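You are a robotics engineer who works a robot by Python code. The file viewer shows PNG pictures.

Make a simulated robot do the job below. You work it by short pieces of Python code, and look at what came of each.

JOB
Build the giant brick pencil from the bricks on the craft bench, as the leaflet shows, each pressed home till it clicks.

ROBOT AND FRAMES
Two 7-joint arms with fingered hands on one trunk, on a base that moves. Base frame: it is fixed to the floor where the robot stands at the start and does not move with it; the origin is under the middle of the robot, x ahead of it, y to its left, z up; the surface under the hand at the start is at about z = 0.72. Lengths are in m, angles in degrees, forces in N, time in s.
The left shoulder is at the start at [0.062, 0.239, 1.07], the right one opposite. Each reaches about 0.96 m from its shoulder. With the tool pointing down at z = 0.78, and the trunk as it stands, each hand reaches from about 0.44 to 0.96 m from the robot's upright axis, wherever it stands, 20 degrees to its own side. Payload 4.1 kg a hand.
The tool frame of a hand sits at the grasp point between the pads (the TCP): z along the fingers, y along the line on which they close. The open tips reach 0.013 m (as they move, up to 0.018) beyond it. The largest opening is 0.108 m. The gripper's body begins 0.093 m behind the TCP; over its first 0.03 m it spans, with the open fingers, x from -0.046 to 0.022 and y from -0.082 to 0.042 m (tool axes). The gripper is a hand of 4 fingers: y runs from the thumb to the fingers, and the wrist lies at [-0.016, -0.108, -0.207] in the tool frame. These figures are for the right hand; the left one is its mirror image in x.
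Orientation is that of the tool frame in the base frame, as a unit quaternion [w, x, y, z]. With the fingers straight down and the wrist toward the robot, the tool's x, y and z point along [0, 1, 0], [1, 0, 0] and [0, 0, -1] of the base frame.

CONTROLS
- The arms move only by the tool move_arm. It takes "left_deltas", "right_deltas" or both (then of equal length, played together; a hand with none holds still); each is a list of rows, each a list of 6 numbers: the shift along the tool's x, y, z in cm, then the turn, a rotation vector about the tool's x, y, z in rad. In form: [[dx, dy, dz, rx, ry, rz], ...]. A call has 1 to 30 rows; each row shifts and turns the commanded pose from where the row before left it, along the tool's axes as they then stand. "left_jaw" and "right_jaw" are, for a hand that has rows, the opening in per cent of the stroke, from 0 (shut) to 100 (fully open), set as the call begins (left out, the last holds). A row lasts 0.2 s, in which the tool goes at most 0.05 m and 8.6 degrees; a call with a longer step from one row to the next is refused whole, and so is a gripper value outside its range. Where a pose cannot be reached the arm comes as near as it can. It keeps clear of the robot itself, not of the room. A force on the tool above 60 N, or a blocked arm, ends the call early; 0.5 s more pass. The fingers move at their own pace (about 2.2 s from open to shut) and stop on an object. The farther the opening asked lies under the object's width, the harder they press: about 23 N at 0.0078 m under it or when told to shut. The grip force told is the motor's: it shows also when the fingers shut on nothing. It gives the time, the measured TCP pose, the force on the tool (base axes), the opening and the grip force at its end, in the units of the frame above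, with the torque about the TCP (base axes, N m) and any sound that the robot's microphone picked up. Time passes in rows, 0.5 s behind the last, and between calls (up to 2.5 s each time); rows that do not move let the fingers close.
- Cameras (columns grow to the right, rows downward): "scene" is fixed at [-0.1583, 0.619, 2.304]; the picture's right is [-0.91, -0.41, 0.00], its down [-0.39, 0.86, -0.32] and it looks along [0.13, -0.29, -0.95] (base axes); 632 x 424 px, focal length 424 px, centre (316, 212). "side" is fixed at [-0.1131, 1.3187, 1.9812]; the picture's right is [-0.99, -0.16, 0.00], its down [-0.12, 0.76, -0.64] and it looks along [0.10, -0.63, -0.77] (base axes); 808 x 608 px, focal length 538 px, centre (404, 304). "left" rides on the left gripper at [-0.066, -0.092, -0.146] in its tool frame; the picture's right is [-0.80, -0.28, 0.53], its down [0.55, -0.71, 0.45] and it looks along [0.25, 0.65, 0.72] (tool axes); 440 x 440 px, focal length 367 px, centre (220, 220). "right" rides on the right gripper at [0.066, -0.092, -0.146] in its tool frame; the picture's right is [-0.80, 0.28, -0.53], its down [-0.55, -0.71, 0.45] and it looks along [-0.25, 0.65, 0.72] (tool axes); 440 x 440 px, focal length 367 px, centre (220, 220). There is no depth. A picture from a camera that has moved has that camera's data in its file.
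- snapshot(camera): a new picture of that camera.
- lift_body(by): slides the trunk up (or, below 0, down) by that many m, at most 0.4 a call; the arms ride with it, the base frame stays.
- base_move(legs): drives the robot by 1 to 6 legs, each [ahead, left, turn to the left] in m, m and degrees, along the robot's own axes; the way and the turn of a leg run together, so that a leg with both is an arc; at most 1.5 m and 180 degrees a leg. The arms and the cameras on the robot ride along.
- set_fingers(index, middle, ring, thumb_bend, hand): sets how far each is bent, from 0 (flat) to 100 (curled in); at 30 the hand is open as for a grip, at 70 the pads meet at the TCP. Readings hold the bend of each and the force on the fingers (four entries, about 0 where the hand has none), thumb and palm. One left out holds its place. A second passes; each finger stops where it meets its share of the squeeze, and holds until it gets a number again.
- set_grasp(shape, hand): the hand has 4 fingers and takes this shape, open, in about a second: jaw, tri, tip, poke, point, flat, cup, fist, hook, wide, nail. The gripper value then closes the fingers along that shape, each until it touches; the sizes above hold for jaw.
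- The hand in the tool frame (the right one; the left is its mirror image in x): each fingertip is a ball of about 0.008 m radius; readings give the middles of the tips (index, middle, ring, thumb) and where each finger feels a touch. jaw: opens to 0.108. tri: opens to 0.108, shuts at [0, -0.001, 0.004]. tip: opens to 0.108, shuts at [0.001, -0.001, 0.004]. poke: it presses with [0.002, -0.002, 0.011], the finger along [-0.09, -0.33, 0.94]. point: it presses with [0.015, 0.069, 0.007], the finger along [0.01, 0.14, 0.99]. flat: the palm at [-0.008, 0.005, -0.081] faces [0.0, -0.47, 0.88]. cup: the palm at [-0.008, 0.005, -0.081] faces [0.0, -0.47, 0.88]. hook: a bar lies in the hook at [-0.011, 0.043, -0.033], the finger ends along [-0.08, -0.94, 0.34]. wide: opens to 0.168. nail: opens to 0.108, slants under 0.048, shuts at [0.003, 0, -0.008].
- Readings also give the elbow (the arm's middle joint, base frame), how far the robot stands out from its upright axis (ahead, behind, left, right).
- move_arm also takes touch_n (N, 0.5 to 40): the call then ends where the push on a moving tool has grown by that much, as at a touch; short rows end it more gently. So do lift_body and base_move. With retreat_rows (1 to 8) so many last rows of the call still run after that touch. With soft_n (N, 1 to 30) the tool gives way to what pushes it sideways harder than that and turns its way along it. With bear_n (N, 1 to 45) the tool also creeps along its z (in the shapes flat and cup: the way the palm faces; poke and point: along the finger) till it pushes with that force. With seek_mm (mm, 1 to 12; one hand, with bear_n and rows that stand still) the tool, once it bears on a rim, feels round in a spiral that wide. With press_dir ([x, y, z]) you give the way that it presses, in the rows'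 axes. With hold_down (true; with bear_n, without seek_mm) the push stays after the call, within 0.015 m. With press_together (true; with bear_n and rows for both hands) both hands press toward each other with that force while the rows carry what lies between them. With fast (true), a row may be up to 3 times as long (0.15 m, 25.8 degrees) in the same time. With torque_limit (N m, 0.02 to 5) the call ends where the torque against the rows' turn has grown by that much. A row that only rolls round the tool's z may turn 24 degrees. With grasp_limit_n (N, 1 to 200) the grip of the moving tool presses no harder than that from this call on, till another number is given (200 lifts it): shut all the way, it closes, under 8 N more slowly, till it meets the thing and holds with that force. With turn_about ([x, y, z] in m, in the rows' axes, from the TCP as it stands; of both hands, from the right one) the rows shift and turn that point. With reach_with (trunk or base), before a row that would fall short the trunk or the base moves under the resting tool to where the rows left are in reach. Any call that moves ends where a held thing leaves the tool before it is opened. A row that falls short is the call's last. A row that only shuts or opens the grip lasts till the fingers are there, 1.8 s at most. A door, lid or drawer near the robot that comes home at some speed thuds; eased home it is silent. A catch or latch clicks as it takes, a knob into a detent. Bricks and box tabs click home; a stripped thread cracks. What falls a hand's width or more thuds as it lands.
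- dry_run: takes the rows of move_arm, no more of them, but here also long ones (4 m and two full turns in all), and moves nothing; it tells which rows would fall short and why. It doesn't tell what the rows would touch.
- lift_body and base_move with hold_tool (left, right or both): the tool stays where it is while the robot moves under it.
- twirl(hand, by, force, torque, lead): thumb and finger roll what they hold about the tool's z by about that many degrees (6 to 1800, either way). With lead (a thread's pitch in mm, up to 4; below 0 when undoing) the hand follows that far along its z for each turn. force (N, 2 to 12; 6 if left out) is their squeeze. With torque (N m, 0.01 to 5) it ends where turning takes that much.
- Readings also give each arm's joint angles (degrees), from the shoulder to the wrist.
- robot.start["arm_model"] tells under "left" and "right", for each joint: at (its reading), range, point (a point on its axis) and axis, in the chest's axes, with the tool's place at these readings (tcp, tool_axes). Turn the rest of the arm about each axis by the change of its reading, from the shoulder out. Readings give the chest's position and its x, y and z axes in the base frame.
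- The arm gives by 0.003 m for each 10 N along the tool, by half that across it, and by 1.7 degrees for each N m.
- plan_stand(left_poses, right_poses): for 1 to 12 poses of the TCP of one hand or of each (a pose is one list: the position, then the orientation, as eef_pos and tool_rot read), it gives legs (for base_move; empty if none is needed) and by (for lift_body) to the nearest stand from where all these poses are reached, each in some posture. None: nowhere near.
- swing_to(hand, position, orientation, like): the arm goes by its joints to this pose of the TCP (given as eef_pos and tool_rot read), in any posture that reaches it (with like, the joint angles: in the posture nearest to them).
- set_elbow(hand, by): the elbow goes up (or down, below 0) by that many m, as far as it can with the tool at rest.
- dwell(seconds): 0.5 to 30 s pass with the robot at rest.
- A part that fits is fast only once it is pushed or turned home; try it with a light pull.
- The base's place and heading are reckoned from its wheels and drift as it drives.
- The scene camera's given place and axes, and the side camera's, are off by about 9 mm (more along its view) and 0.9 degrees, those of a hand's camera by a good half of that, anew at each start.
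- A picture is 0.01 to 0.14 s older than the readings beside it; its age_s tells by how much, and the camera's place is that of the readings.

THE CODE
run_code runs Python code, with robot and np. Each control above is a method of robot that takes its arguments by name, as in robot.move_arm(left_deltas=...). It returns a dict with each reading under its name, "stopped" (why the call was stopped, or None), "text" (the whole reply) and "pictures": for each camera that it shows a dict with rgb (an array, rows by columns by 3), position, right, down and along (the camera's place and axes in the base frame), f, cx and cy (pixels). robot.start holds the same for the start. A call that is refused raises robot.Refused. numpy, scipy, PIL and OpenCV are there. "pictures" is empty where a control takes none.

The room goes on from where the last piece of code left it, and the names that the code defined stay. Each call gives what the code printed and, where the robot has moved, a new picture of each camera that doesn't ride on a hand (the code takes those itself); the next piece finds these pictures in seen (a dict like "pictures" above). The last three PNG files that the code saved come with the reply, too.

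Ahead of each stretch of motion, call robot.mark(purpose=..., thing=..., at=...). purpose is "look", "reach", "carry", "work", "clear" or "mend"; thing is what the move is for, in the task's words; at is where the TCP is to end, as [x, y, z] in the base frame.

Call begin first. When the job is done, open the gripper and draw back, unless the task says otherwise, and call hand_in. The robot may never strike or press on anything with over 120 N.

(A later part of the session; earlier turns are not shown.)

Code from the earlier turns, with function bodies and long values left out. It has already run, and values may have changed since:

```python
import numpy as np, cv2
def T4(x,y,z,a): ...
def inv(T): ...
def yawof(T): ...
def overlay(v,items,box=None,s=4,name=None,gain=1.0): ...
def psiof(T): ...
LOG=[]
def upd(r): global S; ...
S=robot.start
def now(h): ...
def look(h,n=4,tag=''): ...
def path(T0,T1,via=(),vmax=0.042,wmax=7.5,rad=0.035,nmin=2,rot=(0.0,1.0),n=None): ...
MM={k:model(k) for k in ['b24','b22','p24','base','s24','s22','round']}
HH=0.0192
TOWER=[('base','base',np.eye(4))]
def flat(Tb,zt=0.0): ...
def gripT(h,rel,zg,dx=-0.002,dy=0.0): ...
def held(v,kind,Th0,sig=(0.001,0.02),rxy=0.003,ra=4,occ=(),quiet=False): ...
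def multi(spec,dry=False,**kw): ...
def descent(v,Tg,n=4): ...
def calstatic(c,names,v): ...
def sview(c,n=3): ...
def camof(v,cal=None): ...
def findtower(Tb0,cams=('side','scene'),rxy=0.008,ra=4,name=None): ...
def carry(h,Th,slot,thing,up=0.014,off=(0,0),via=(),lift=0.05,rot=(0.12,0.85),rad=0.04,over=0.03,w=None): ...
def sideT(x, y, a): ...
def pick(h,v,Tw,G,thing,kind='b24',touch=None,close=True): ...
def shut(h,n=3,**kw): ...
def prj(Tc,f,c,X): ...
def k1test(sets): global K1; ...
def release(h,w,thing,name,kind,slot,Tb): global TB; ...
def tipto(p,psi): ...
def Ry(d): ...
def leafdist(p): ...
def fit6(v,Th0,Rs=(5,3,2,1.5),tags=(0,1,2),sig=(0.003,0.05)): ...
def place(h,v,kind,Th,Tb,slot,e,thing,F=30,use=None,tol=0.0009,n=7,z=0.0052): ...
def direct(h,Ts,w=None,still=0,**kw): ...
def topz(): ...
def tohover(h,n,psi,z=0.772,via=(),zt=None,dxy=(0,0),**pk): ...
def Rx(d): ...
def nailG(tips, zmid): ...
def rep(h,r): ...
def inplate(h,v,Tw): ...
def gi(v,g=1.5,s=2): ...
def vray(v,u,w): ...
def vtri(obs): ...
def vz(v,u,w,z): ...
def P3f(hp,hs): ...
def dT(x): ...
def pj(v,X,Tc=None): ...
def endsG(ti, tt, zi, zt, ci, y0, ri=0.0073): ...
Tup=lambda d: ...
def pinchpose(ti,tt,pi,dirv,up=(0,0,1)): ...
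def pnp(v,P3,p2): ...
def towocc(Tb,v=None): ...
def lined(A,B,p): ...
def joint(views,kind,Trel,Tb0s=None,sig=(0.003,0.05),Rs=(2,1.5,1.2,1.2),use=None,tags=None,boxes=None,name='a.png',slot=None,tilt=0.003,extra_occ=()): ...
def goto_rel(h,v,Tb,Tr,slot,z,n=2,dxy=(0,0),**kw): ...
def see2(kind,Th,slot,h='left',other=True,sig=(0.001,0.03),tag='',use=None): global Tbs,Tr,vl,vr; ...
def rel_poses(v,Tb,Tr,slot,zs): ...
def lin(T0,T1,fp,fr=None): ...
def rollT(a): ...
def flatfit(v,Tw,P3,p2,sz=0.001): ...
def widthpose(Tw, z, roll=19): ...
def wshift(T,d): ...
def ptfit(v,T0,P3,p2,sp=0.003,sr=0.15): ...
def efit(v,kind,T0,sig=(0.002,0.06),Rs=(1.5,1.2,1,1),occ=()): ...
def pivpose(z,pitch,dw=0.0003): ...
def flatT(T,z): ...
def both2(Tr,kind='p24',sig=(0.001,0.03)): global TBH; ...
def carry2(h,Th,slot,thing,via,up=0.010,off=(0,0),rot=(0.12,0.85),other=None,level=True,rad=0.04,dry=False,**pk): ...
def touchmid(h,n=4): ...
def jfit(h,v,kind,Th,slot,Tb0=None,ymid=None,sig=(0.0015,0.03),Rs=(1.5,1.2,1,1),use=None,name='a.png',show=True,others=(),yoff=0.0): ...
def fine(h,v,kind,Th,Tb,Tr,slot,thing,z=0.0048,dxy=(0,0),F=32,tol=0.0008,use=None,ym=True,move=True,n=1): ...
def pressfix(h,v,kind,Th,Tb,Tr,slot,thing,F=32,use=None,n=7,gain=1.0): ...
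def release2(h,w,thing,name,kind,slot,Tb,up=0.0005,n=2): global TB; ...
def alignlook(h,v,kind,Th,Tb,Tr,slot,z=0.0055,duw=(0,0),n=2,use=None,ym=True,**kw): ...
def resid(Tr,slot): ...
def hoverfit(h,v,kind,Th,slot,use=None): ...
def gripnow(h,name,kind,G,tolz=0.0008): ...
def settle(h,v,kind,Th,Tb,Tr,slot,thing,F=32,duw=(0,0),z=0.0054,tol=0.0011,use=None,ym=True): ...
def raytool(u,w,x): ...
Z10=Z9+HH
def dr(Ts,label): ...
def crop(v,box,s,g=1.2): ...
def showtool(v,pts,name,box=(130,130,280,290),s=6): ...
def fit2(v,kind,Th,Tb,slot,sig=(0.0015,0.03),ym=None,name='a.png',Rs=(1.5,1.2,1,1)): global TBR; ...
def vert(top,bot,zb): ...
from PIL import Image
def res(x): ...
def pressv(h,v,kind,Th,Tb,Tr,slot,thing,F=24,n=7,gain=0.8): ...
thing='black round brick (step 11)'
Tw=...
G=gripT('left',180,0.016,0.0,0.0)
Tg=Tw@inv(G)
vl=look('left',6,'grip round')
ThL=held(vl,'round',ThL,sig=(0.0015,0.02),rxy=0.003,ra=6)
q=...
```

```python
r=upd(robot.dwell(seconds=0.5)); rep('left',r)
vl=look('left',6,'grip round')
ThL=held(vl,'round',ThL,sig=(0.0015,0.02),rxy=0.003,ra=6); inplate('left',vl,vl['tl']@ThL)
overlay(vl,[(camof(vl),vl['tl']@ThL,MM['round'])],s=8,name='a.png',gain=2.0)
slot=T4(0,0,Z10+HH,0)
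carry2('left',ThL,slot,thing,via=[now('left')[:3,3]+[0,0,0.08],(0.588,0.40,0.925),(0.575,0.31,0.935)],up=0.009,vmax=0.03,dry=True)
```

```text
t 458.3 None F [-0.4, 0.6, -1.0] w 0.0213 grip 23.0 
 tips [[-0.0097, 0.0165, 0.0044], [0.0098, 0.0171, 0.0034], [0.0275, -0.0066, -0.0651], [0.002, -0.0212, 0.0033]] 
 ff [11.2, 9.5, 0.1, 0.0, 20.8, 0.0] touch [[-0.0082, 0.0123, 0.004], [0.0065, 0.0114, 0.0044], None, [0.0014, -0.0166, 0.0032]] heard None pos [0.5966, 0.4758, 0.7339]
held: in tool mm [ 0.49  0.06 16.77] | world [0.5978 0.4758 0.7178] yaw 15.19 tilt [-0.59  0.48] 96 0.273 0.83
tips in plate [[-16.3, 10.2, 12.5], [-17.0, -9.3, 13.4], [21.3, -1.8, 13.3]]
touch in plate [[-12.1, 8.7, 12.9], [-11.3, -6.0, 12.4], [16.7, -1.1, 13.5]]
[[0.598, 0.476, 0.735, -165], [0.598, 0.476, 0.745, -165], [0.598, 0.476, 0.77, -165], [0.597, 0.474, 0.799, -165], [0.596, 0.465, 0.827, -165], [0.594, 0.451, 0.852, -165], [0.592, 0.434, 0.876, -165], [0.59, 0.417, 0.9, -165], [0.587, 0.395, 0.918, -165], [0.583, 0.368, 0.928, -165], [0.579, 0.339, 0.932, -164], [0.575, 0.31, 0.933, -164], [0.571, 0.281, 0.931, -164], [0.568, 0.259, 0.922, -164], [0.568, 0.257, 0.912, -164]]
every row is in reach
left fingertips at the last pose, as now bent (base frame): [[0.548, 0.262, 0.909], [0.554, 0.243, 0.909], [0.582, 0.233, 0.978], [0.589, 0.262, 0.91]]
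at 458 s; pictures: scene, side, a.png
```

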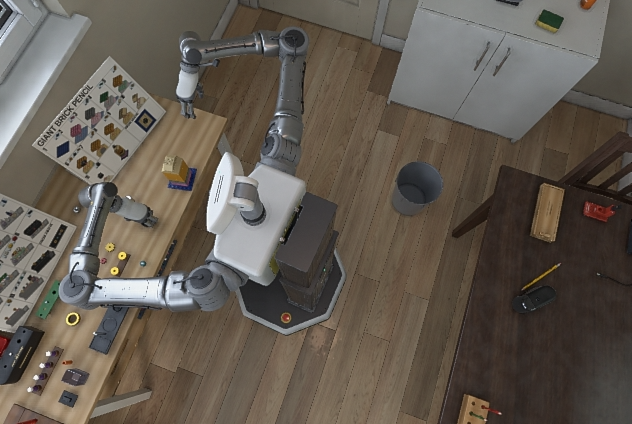

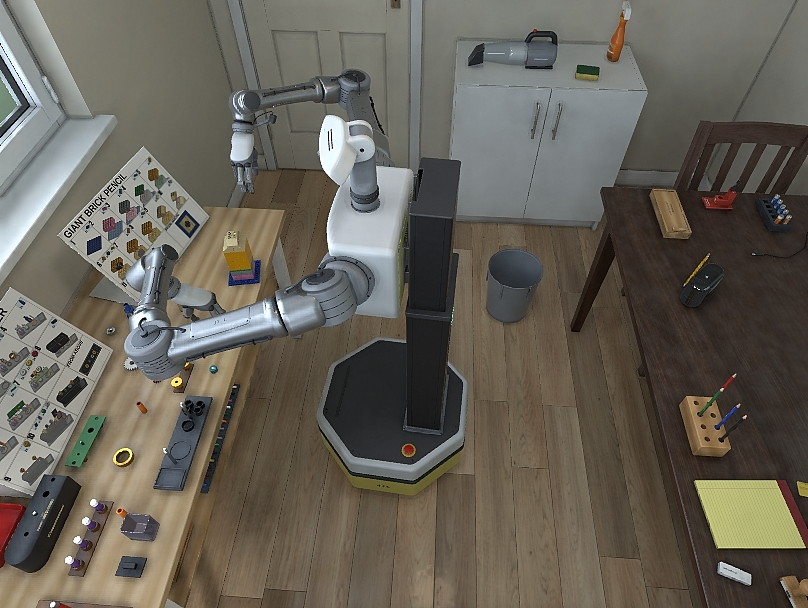

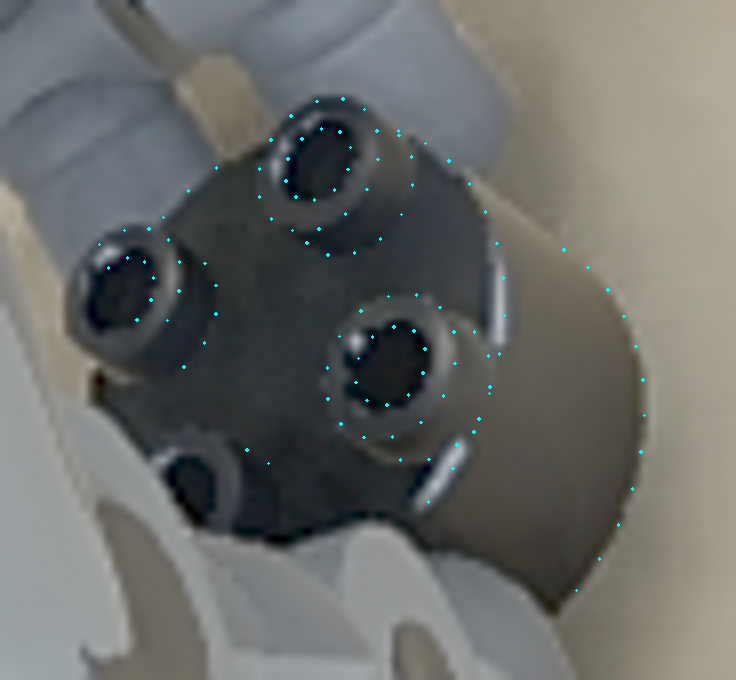

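```python
touchmid0=touchmid
def touchmid(h,n=4):
    ys=[]
    for q in LOG[-n:]:
        t=q.get(h+'_touch'); ff=q.get(h+'_finger forces')
        if t and t[0] is not None and t[1] is not None and t[3] is not None and ff[4]>12:
            a=(t[0][0]-t[1][0])/2; yc1=(t[0][1]+t[1][1])/2-np.sqrt(0.0159**2-a*a); yc2=t[3][1]+0.0159
            ys.append((yc1+yc2)/2)
    return float(np.mean(ys)) if ys else None
print(touchmid('left'))
Th=ThL.copy(); Th[:3,3]=[0.0,-0.0009,0.0158]
vl=carry2('left',Th,slot,thing,via=[now('left')[:3,3]+[0,0,0.08],(0.588,0.40,0.925),(0.575,0.31,0.935)],up=0.009,vmax=0.03)
ThL,Tb,Tr=hoverfit('left',vl,'round',Th,slot)
print(touchmid('left'))
w=look('right',8,'second')
Image.fromarray(w['rgb'][30:150,220:340].astype(np.uint8)).resize((840,840),Image.LANCZOS).save('c.png')
```

```text
-0.00147460105254191
[[0.598, 0.476, 0.735, -165], [0.598, 0.476, 0.745, -165], [0.598, 0.476, 0.77, -165], [0.597, 0.474, 0.799, -165], [0.596, 0.465, 0.827, -165], [0.594, 0.45, 0.852, -165], [0.592, 0.434, 0.876, -165], [0.59, 0.417, 0.9, -165], [0.587, 0.395, 0.919, -165], [0.583, 0.367, 0.928, -165], [0.579, 0.338, 0.932, -164], [0.575, 0.309, 0.933, -164], [0.571, 0.281, 0.931, -164], [0.567, 0.258, 0.921, -164], [0.567, 0.256, 0.911, -164]]
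left rows 14 t 461.7 pos [0.5672 0.2555 0.9142] err mm [ 0.1 -0.6  2.8] psi -164.36 tilt [-0.32  0.29] F [0.7, -0.8, -0.6] w 0.02 q [ 95.  21. -68.  84. 132. -90. -80.]
stop None heard None
ff [11.6, 9.6, 0.0, 0.0, 21.8, 0.0]
held: in tool mm [ 0.22 -0.6  15.93] | world [0.5677 0.2556 0.8982] yaw 15.73 tilt [-0.36  0.82] 98 0.281 0.9
tower top [0.5668 0.2565 0.8853] dz mm -1.21 yaw 16.0 tilt [-0.03 -0.12] 1058 0.283 0.81
brick vs its place: mm [ 0.68 -1.13 12.93] deg [-0.99 -0.06 -0.27]
in tool [ 0.1 -1.3 15.1] | tower [0.5667 0.2567 0.7184] 15.99 | du,dw,dz [ 1.62 -0.91 14.31] deg [-1.52 -0.41 -0.07] 1191 0.265 0.85
in tool [ 0.2 -1.1 15.3] | tower [0.5667 0.2567 0.7183] 15.99 | du,dw,dz [ 1.39 -1.02 14.09] deg [-1.59 -0.35 -0.04] 1193 0.265 0.85
t 461.7 None F [0.7, -0.8, -0.6] w 0.02 grip 22.5 
 tips [[-0.0112, 0.0172, 0.0056], [0.0098, 0.0171, 0.0034], [0.0277, -0.0045, -0.0711], [0.002, -0.0212, 0.0033]] 
 ff [11.6, 9.6, 0.0, 0.0, 21.8, 0.0] touch [[-0.0077, 0.0126, 0.0054], [0.0078, 0.0131, 0.0037], None, [0.0009, -0.0168, 0.0031]] heard None pos [0.5659, 0.2557, 0.9132]
-0.0012206388616014838
at 462 s; pictures: scene, side, a.png, c.png
```

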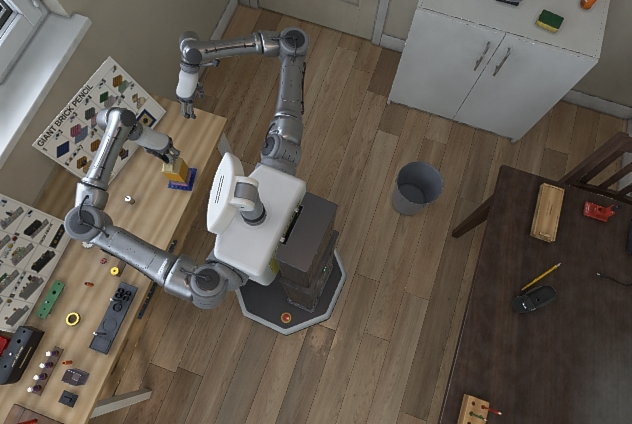

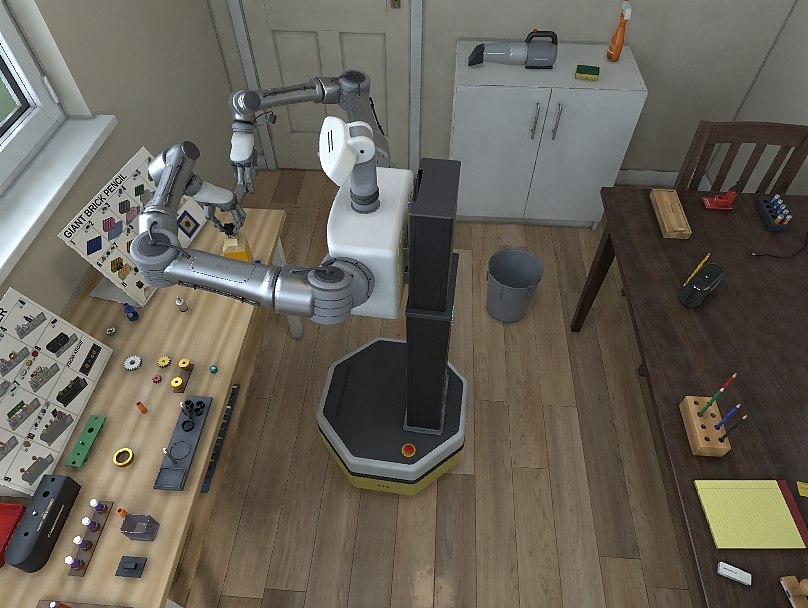

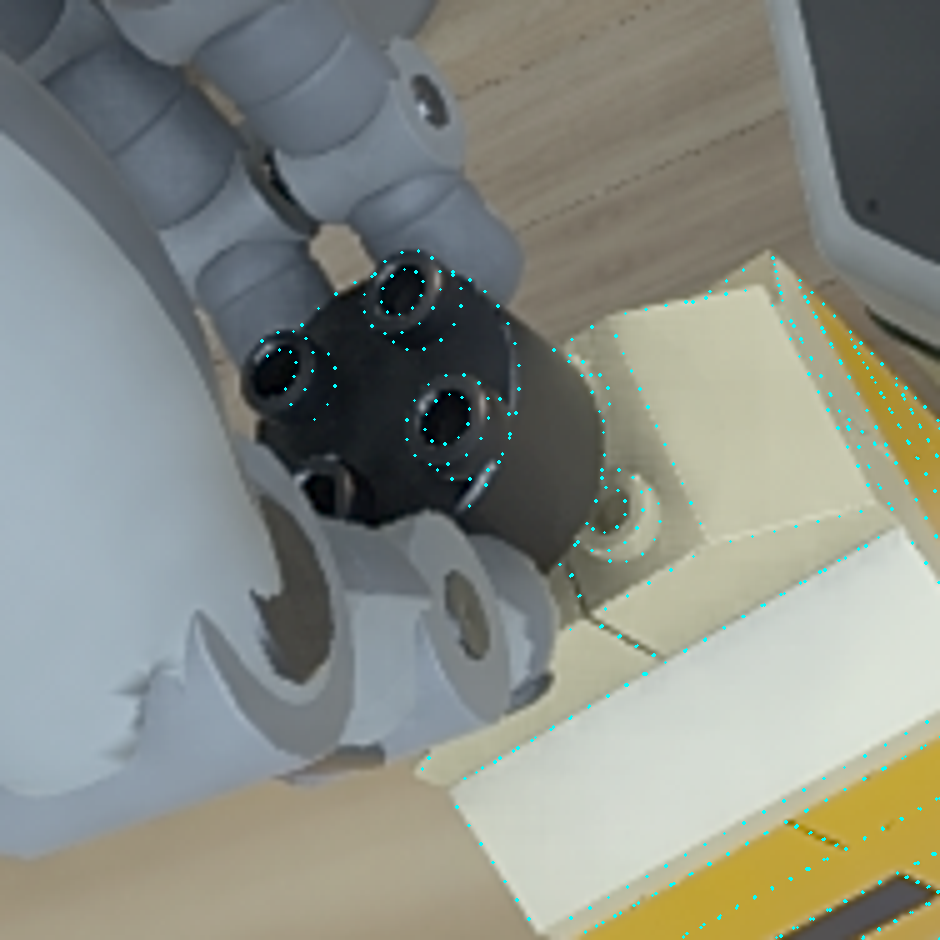

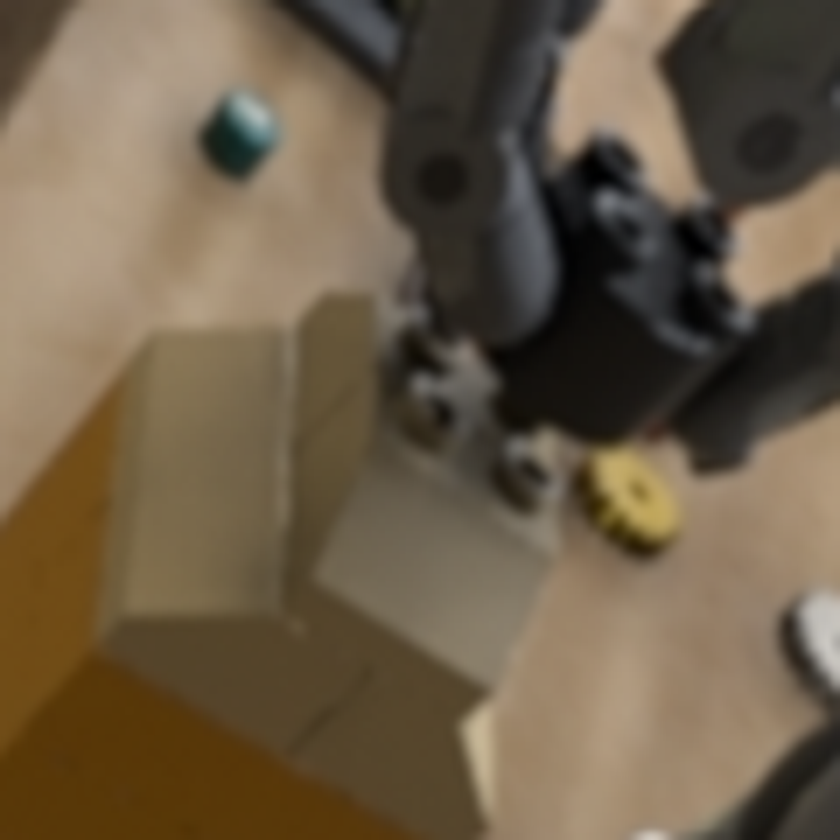

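```python
TB=flat(Tb,slot[2,3])
vl,ThL,Tb,Tr=alignlook('left',vl,'round',ThL,Tb,Tr,slot,z=0.0056,n=3,ym=True)
TB=flat(Tb,slot[2,3])
d,a=resid(Tr,slot); ok=False
if np.abs(d[:2]).max()<0.0011 and abs(a[2])<1.5 and d[2]>0.003:
    vl,ThL,Tb,Tr,ok=pressv('left',vl,'round',ThL,Tb,Tr,slot,thing,F=26)
print(ok); rep('left',S)
w=look('right',8,'second')
Image.fromarray(w['rgb'][30:150,220:340].astype(np.uint8)).resize((840,840),Image.LANCZOS).save('c.png')
```

```text
left rows 3 t 463.5 pos [0.5661 0.2542 0.906 ] psi -164.25 F [-0.2, 0.4, 0.4] w 0.0207 stop None heard None
in tool [ 0.4 -1.3 15.2] | tower [0.567  0.2558 0.7187] 16.31 | du,dw,dz [-0.25 -0.63  5.61] deg [-0.08  0.16  0.59] 1155 0.259 0.85
F [-0.2, 0.4, 0.4] ff [13.1, 9.9, 0.0, 0.1, 21.8, 0.0]
press t 465.4 HEARD click F [-2.7, 1.3, 24.6] M [-0.03, 0.03, -0.06] ff [14.8, 16.5, 0.1, 0.0, 25.1, 0.0] touch [[-0.0078, 0.0133, 0.0043], [0.0089, 0.0133, 0.0055], None, [0.0013, -0.0166, 0.002]] None
in tool [ 0.6 -1.  14.1] | tower [0.5652 0.2563 0.7187] 16.04 | du,dw,dz [-0.44 -0.37 -0.33] deg [-0.74  0.15  0.54] 1105 0.252 0.85
True
t 465.4 None F [-2.7, 1.3, 24.6] w 0.0222 grip 22.9 
 tips [[-0.0095, 0.0171, 0.0041], [0.01, 0.0157, 0.0027], [0.0277, -0.0045, -0.0711], [0.0009, -0.0222, 0.0008]] 
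 ff [14.8, 16.5, 0.1, 0.0, 25.1, 0.0] touch [[-0.0078, 0.0133, 0.0043], [0.0089, 0.0133, 0.0055], None, [0.0013, -0.0166, 0.002]] heard click pos [0.564, 0.2555, 0.8977]
at 465 s; pictures: scene, side, a.png, b.png, c.png
```

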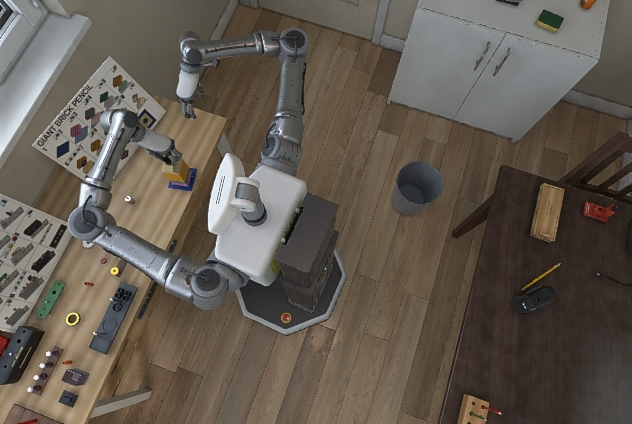

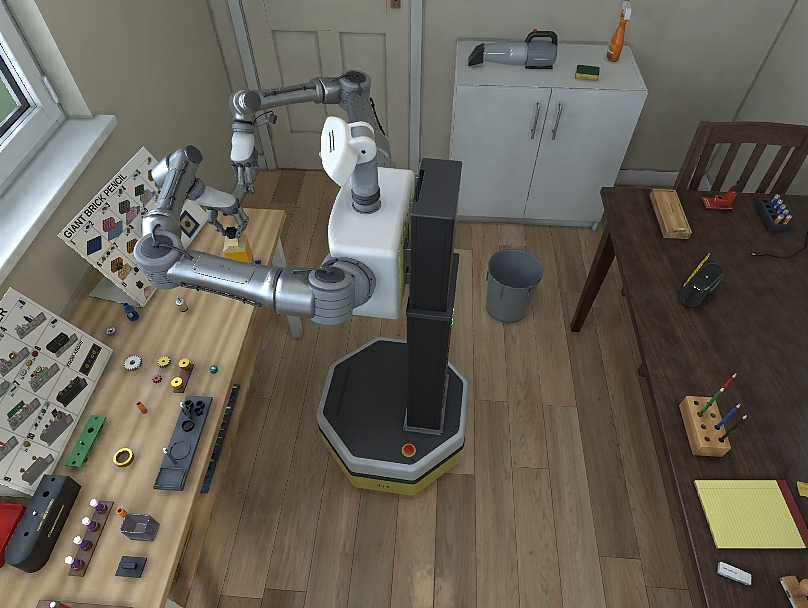

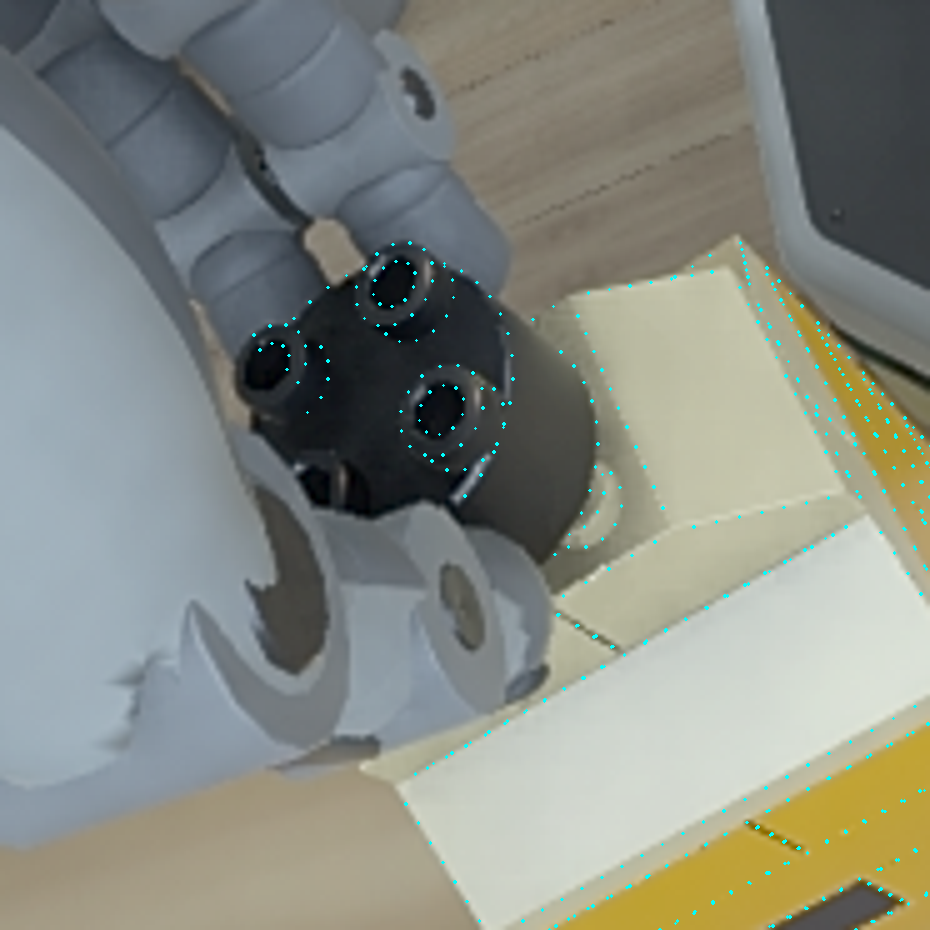

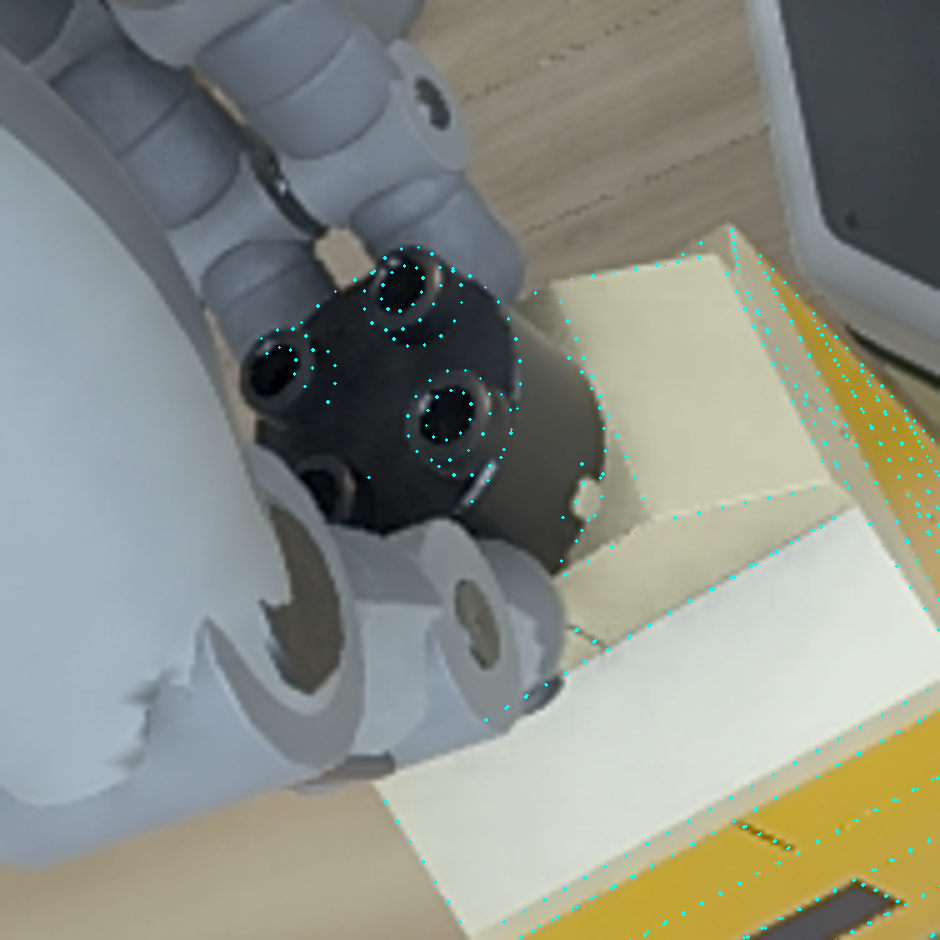

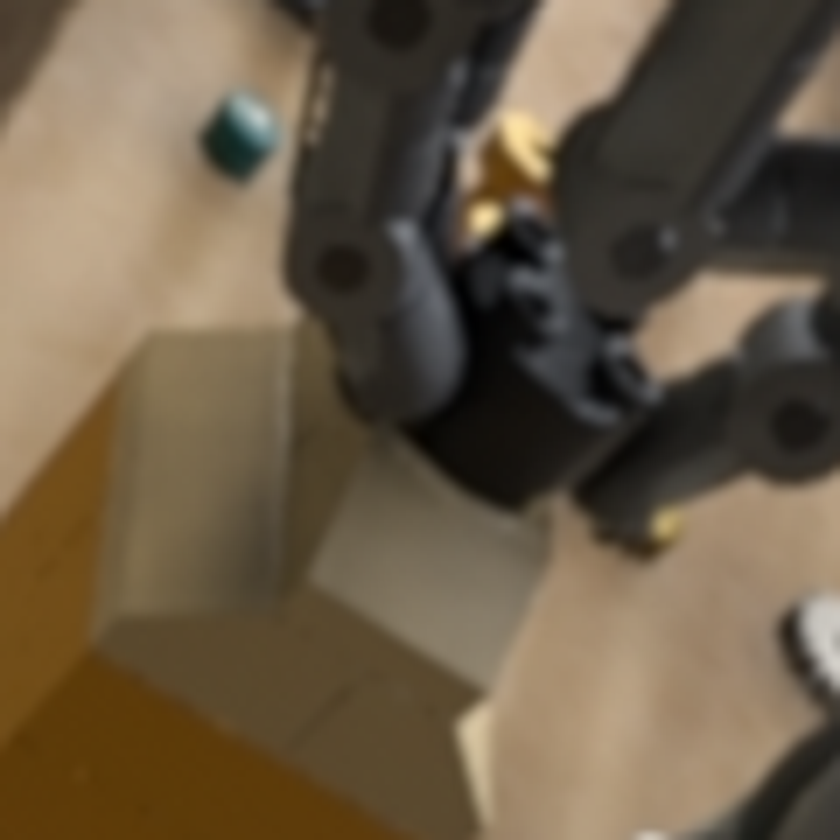

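```python
vl=release2('left',0.07,thing,'tip','round',slot,Tb)
print(TB[:3,3],yawof(TB))
T0=now('left')
Tg=T4(0.03,0.15,0.055,0)@T0
Ts=path(T0,Tg,via=[T0[:3,3]+[0,0,0.05]],rad=0.03)
print([np.round(T[:3,3],3).tolist() for T in Ts]); multi({'left':(Ts,None)},dry=True)
```

```text
ease [-0.069  0.051 -1.204  0.     0.     0.   ] F [-0.9, -1.6, 0.9] [12.7, 10.6, 0.0, 0.0, 21.6, 0.0] None None
open t 468.2 w 0.0688 F [0.0, 0.3, 0.0] [0.0, 0.1, 0.0, 0.0, 0.0, 0.0] None
tower top [0.5673 0.2567 0.905 ] dz mm 0.19 yaw 16.18 tilt [-0.03  0.  ] 207 0.324 0.79
[0.56731564 0.25667707 0.7192    ] 16.181745976764336
[[0.566, 0.256, 0.9], [0.566, 0.256, 0.912], [0.567, 0.262, 0.941], [0.574, 0.295, 0.951], [0.581, 0.33, 0.952], [0.588, 0.364, 0.953], [0.594, 0.394, 0.954], [0.596, 0.406, 0.955]]
every row is in reach
left fingertips at the last pose, as now bent (base frame): [[0.55, 0.404, 0.951], [0.555, 0.387, 0.95], [0.61, 0.382, 1.013], [0.636, 0.414, 0.95]]
at 468 s; pictures: scene, side, a.png
```

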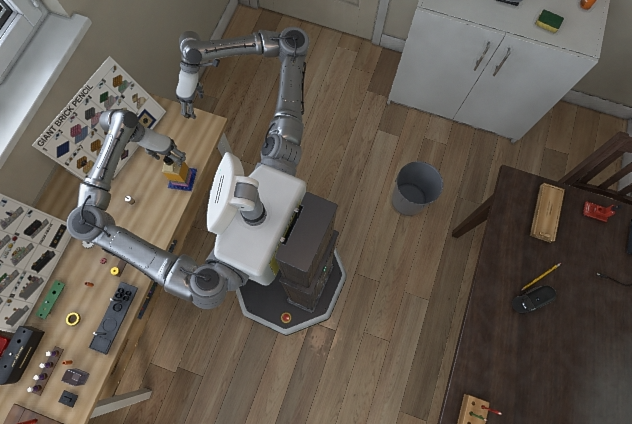

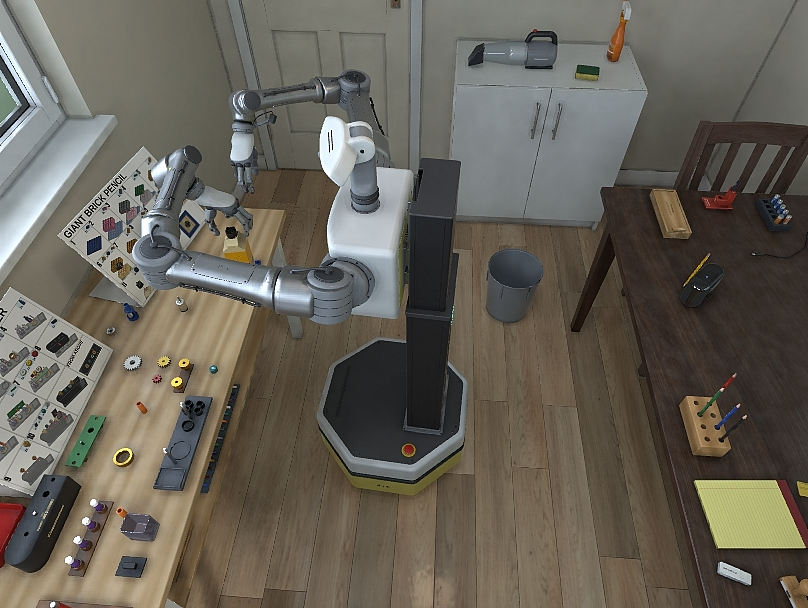

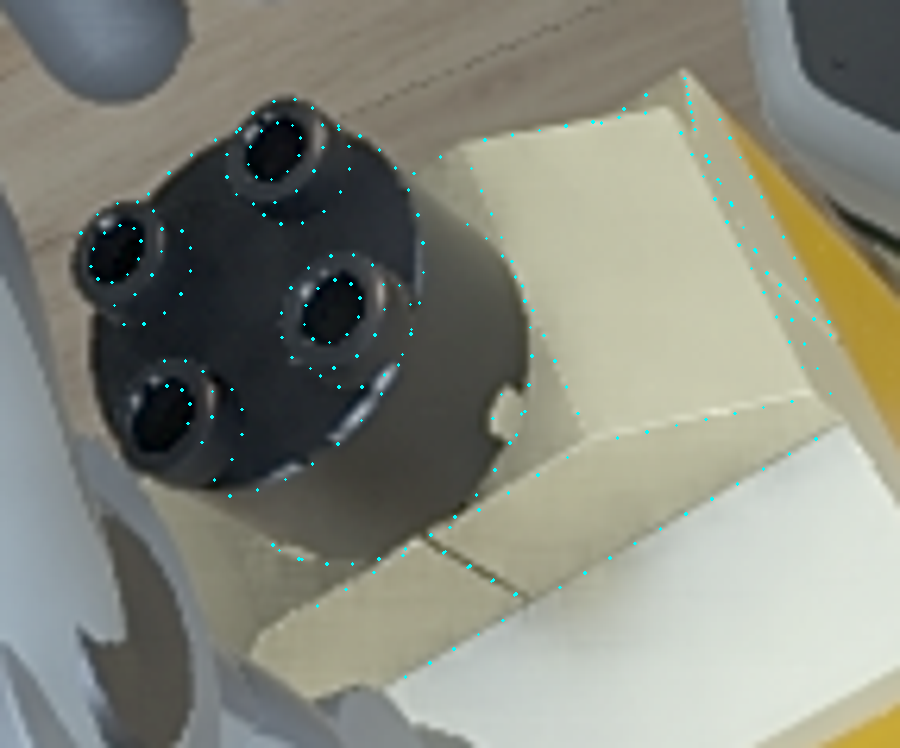

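```python
Tg=T4(0.06,0.14,0.055,0)@T0
Ts=path(T0,Tg,via=[T0[:3,3]+[0,0,0.055]],rad=0.03)
robot.mark(purpose='clear',thing='giant brick pencil',at=[float(x) for x in Tg[:3,3]])
r=multi({'left':(Ts,0.09)})
vl=look('left',8,'final'); w=look('right',8,'final')
Image.fromarray(np.clip(vl['rgb']*1.2,0,255).astype(np.uint8)).resize((880,880),Image.LANCZOS).save('a.png')
Image.fromarray(np.clip(w['rgb'][20:260,120:360]*1.3,0,255).astype(np.uint8)).resize((960,960),Image.LANCZOS).save('b.png')
sv=robot.snapshot(camera='side')['pictures']['side']
Image.fromarray(sv['rgb'][140:330,50:300]).resize((1250,950),Image.LANCZOS).save('c.png')
import os; print(sorted(f for f in os.listdir('.') if f.endswith('.png')))
```

```text
left rows 7 t 470.1 pos [0.6232 0.3993 0.9559] err mm [-2.8  3.   1.3] psi -164.38 tilt [-1.07  1.46] F [0.2, 0.5, -0.4] w 0.0908 q [  92.   36.  -65.   85.  135. -103.  -88.]
stop None heard None
['a.png', 'b.png', 'c.png', 'l.png', 'left0.png', 'r.png', 'right0.png', 'scene0.png', 'side.png', 'side0.png']
at 470 s; pictures: scene, side, a.png, b.png, c.png
```

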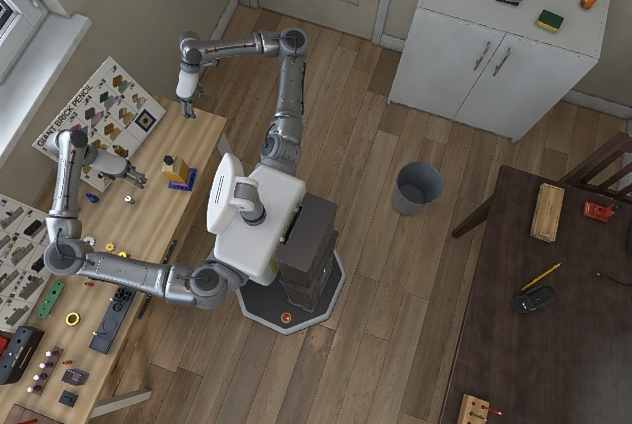

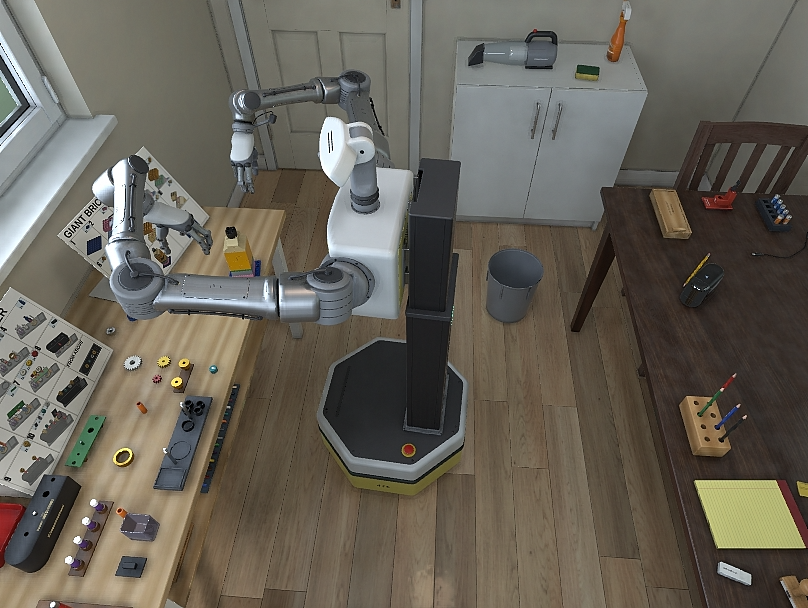

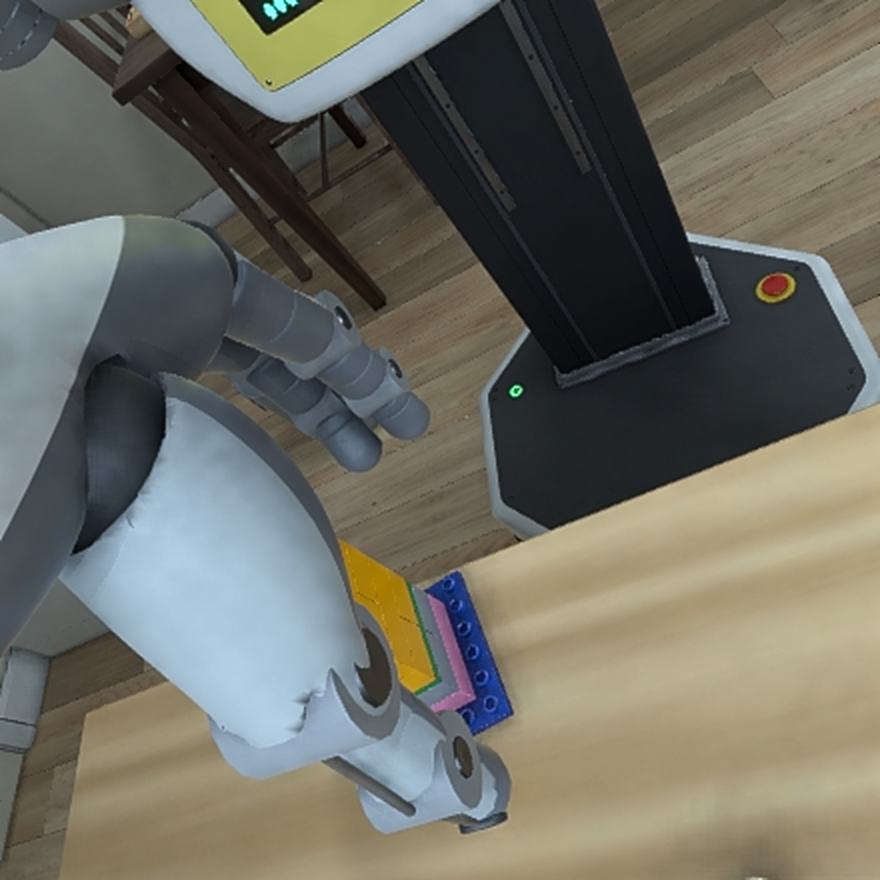

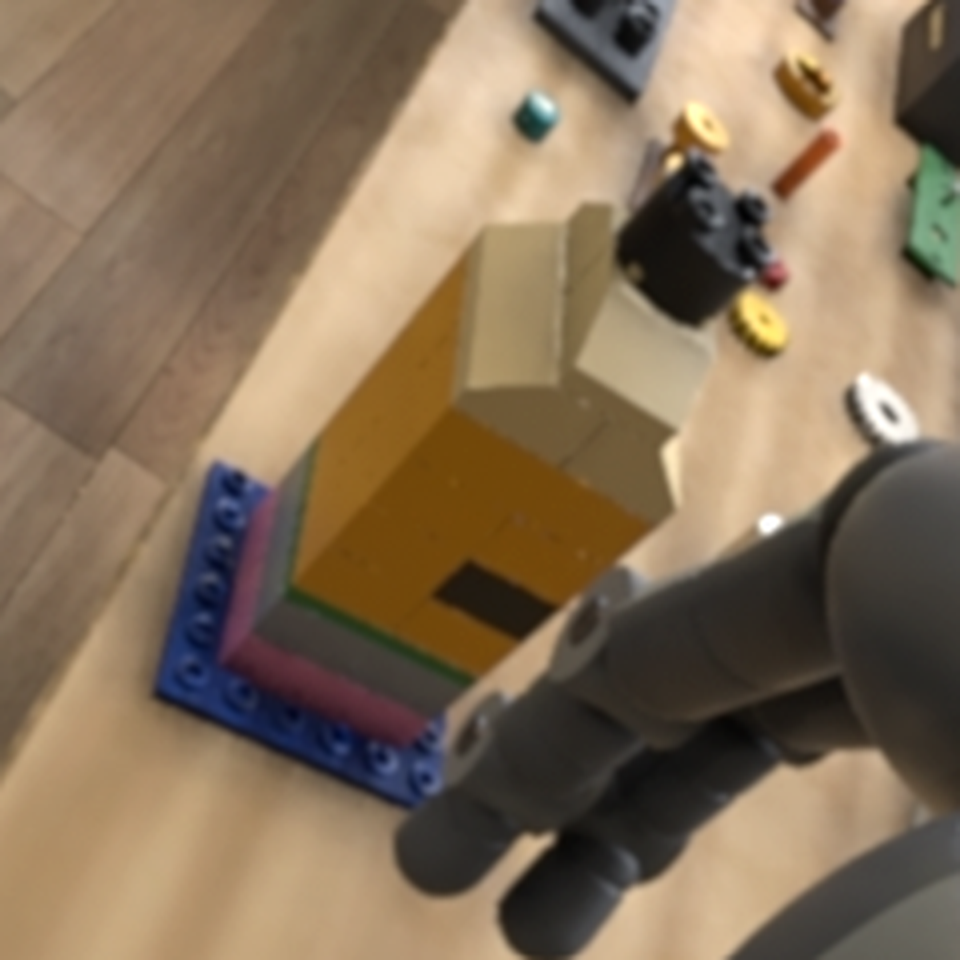

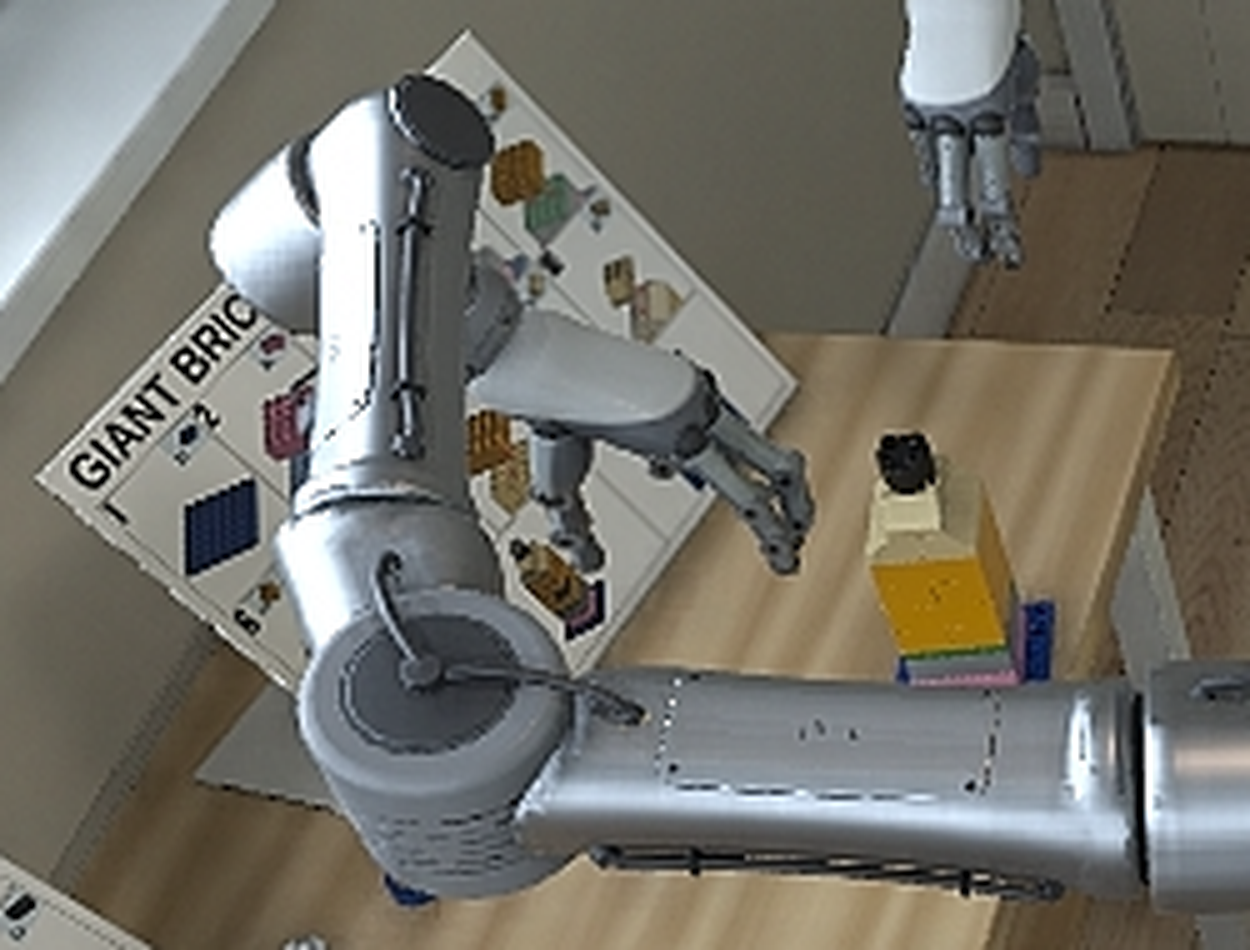

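```python
s0=robot.start['pictures']; 
a=np.mean([robot.snapshot(camera='scene')['pictures']['scene']['rgb'].astype(float) for _ in range(4)],0)
b=np.mean([robot.snapshot(camera='side')['pictures']['side']['rgb'].astype(float) for _ in range(4)],0)
A=np.hstack([s0['scene']['rgb'][50:424,0:240],a[50:424,0:240]]).astype(np.uint8)
B=np.hstack([s0['side']['rgb'][140:608,0:300],b[140:608,0:300]]).astype(np.uint8)
Image.fromarray(A).resize((A.shape[1]*3,A.shape[0]*3),Image.LANCZOS).save('a.png')
Image.fromarray(B).resize((int(B.shape[1]*2.5),int(B.shape[0]*2.5)),Image.LANCZOS).save('b.png')
print('plate moved mm',np.hypot(TB[0,3]-0.5775,TB[1,3]-0.2436)*1000,'deg',yawof(TB)-6, len(TOWER))
```

```text
plate moved mm 16.57500491285128 deg 10.181745976764336 21
at 470 s; pictures: a.png, b.png
```

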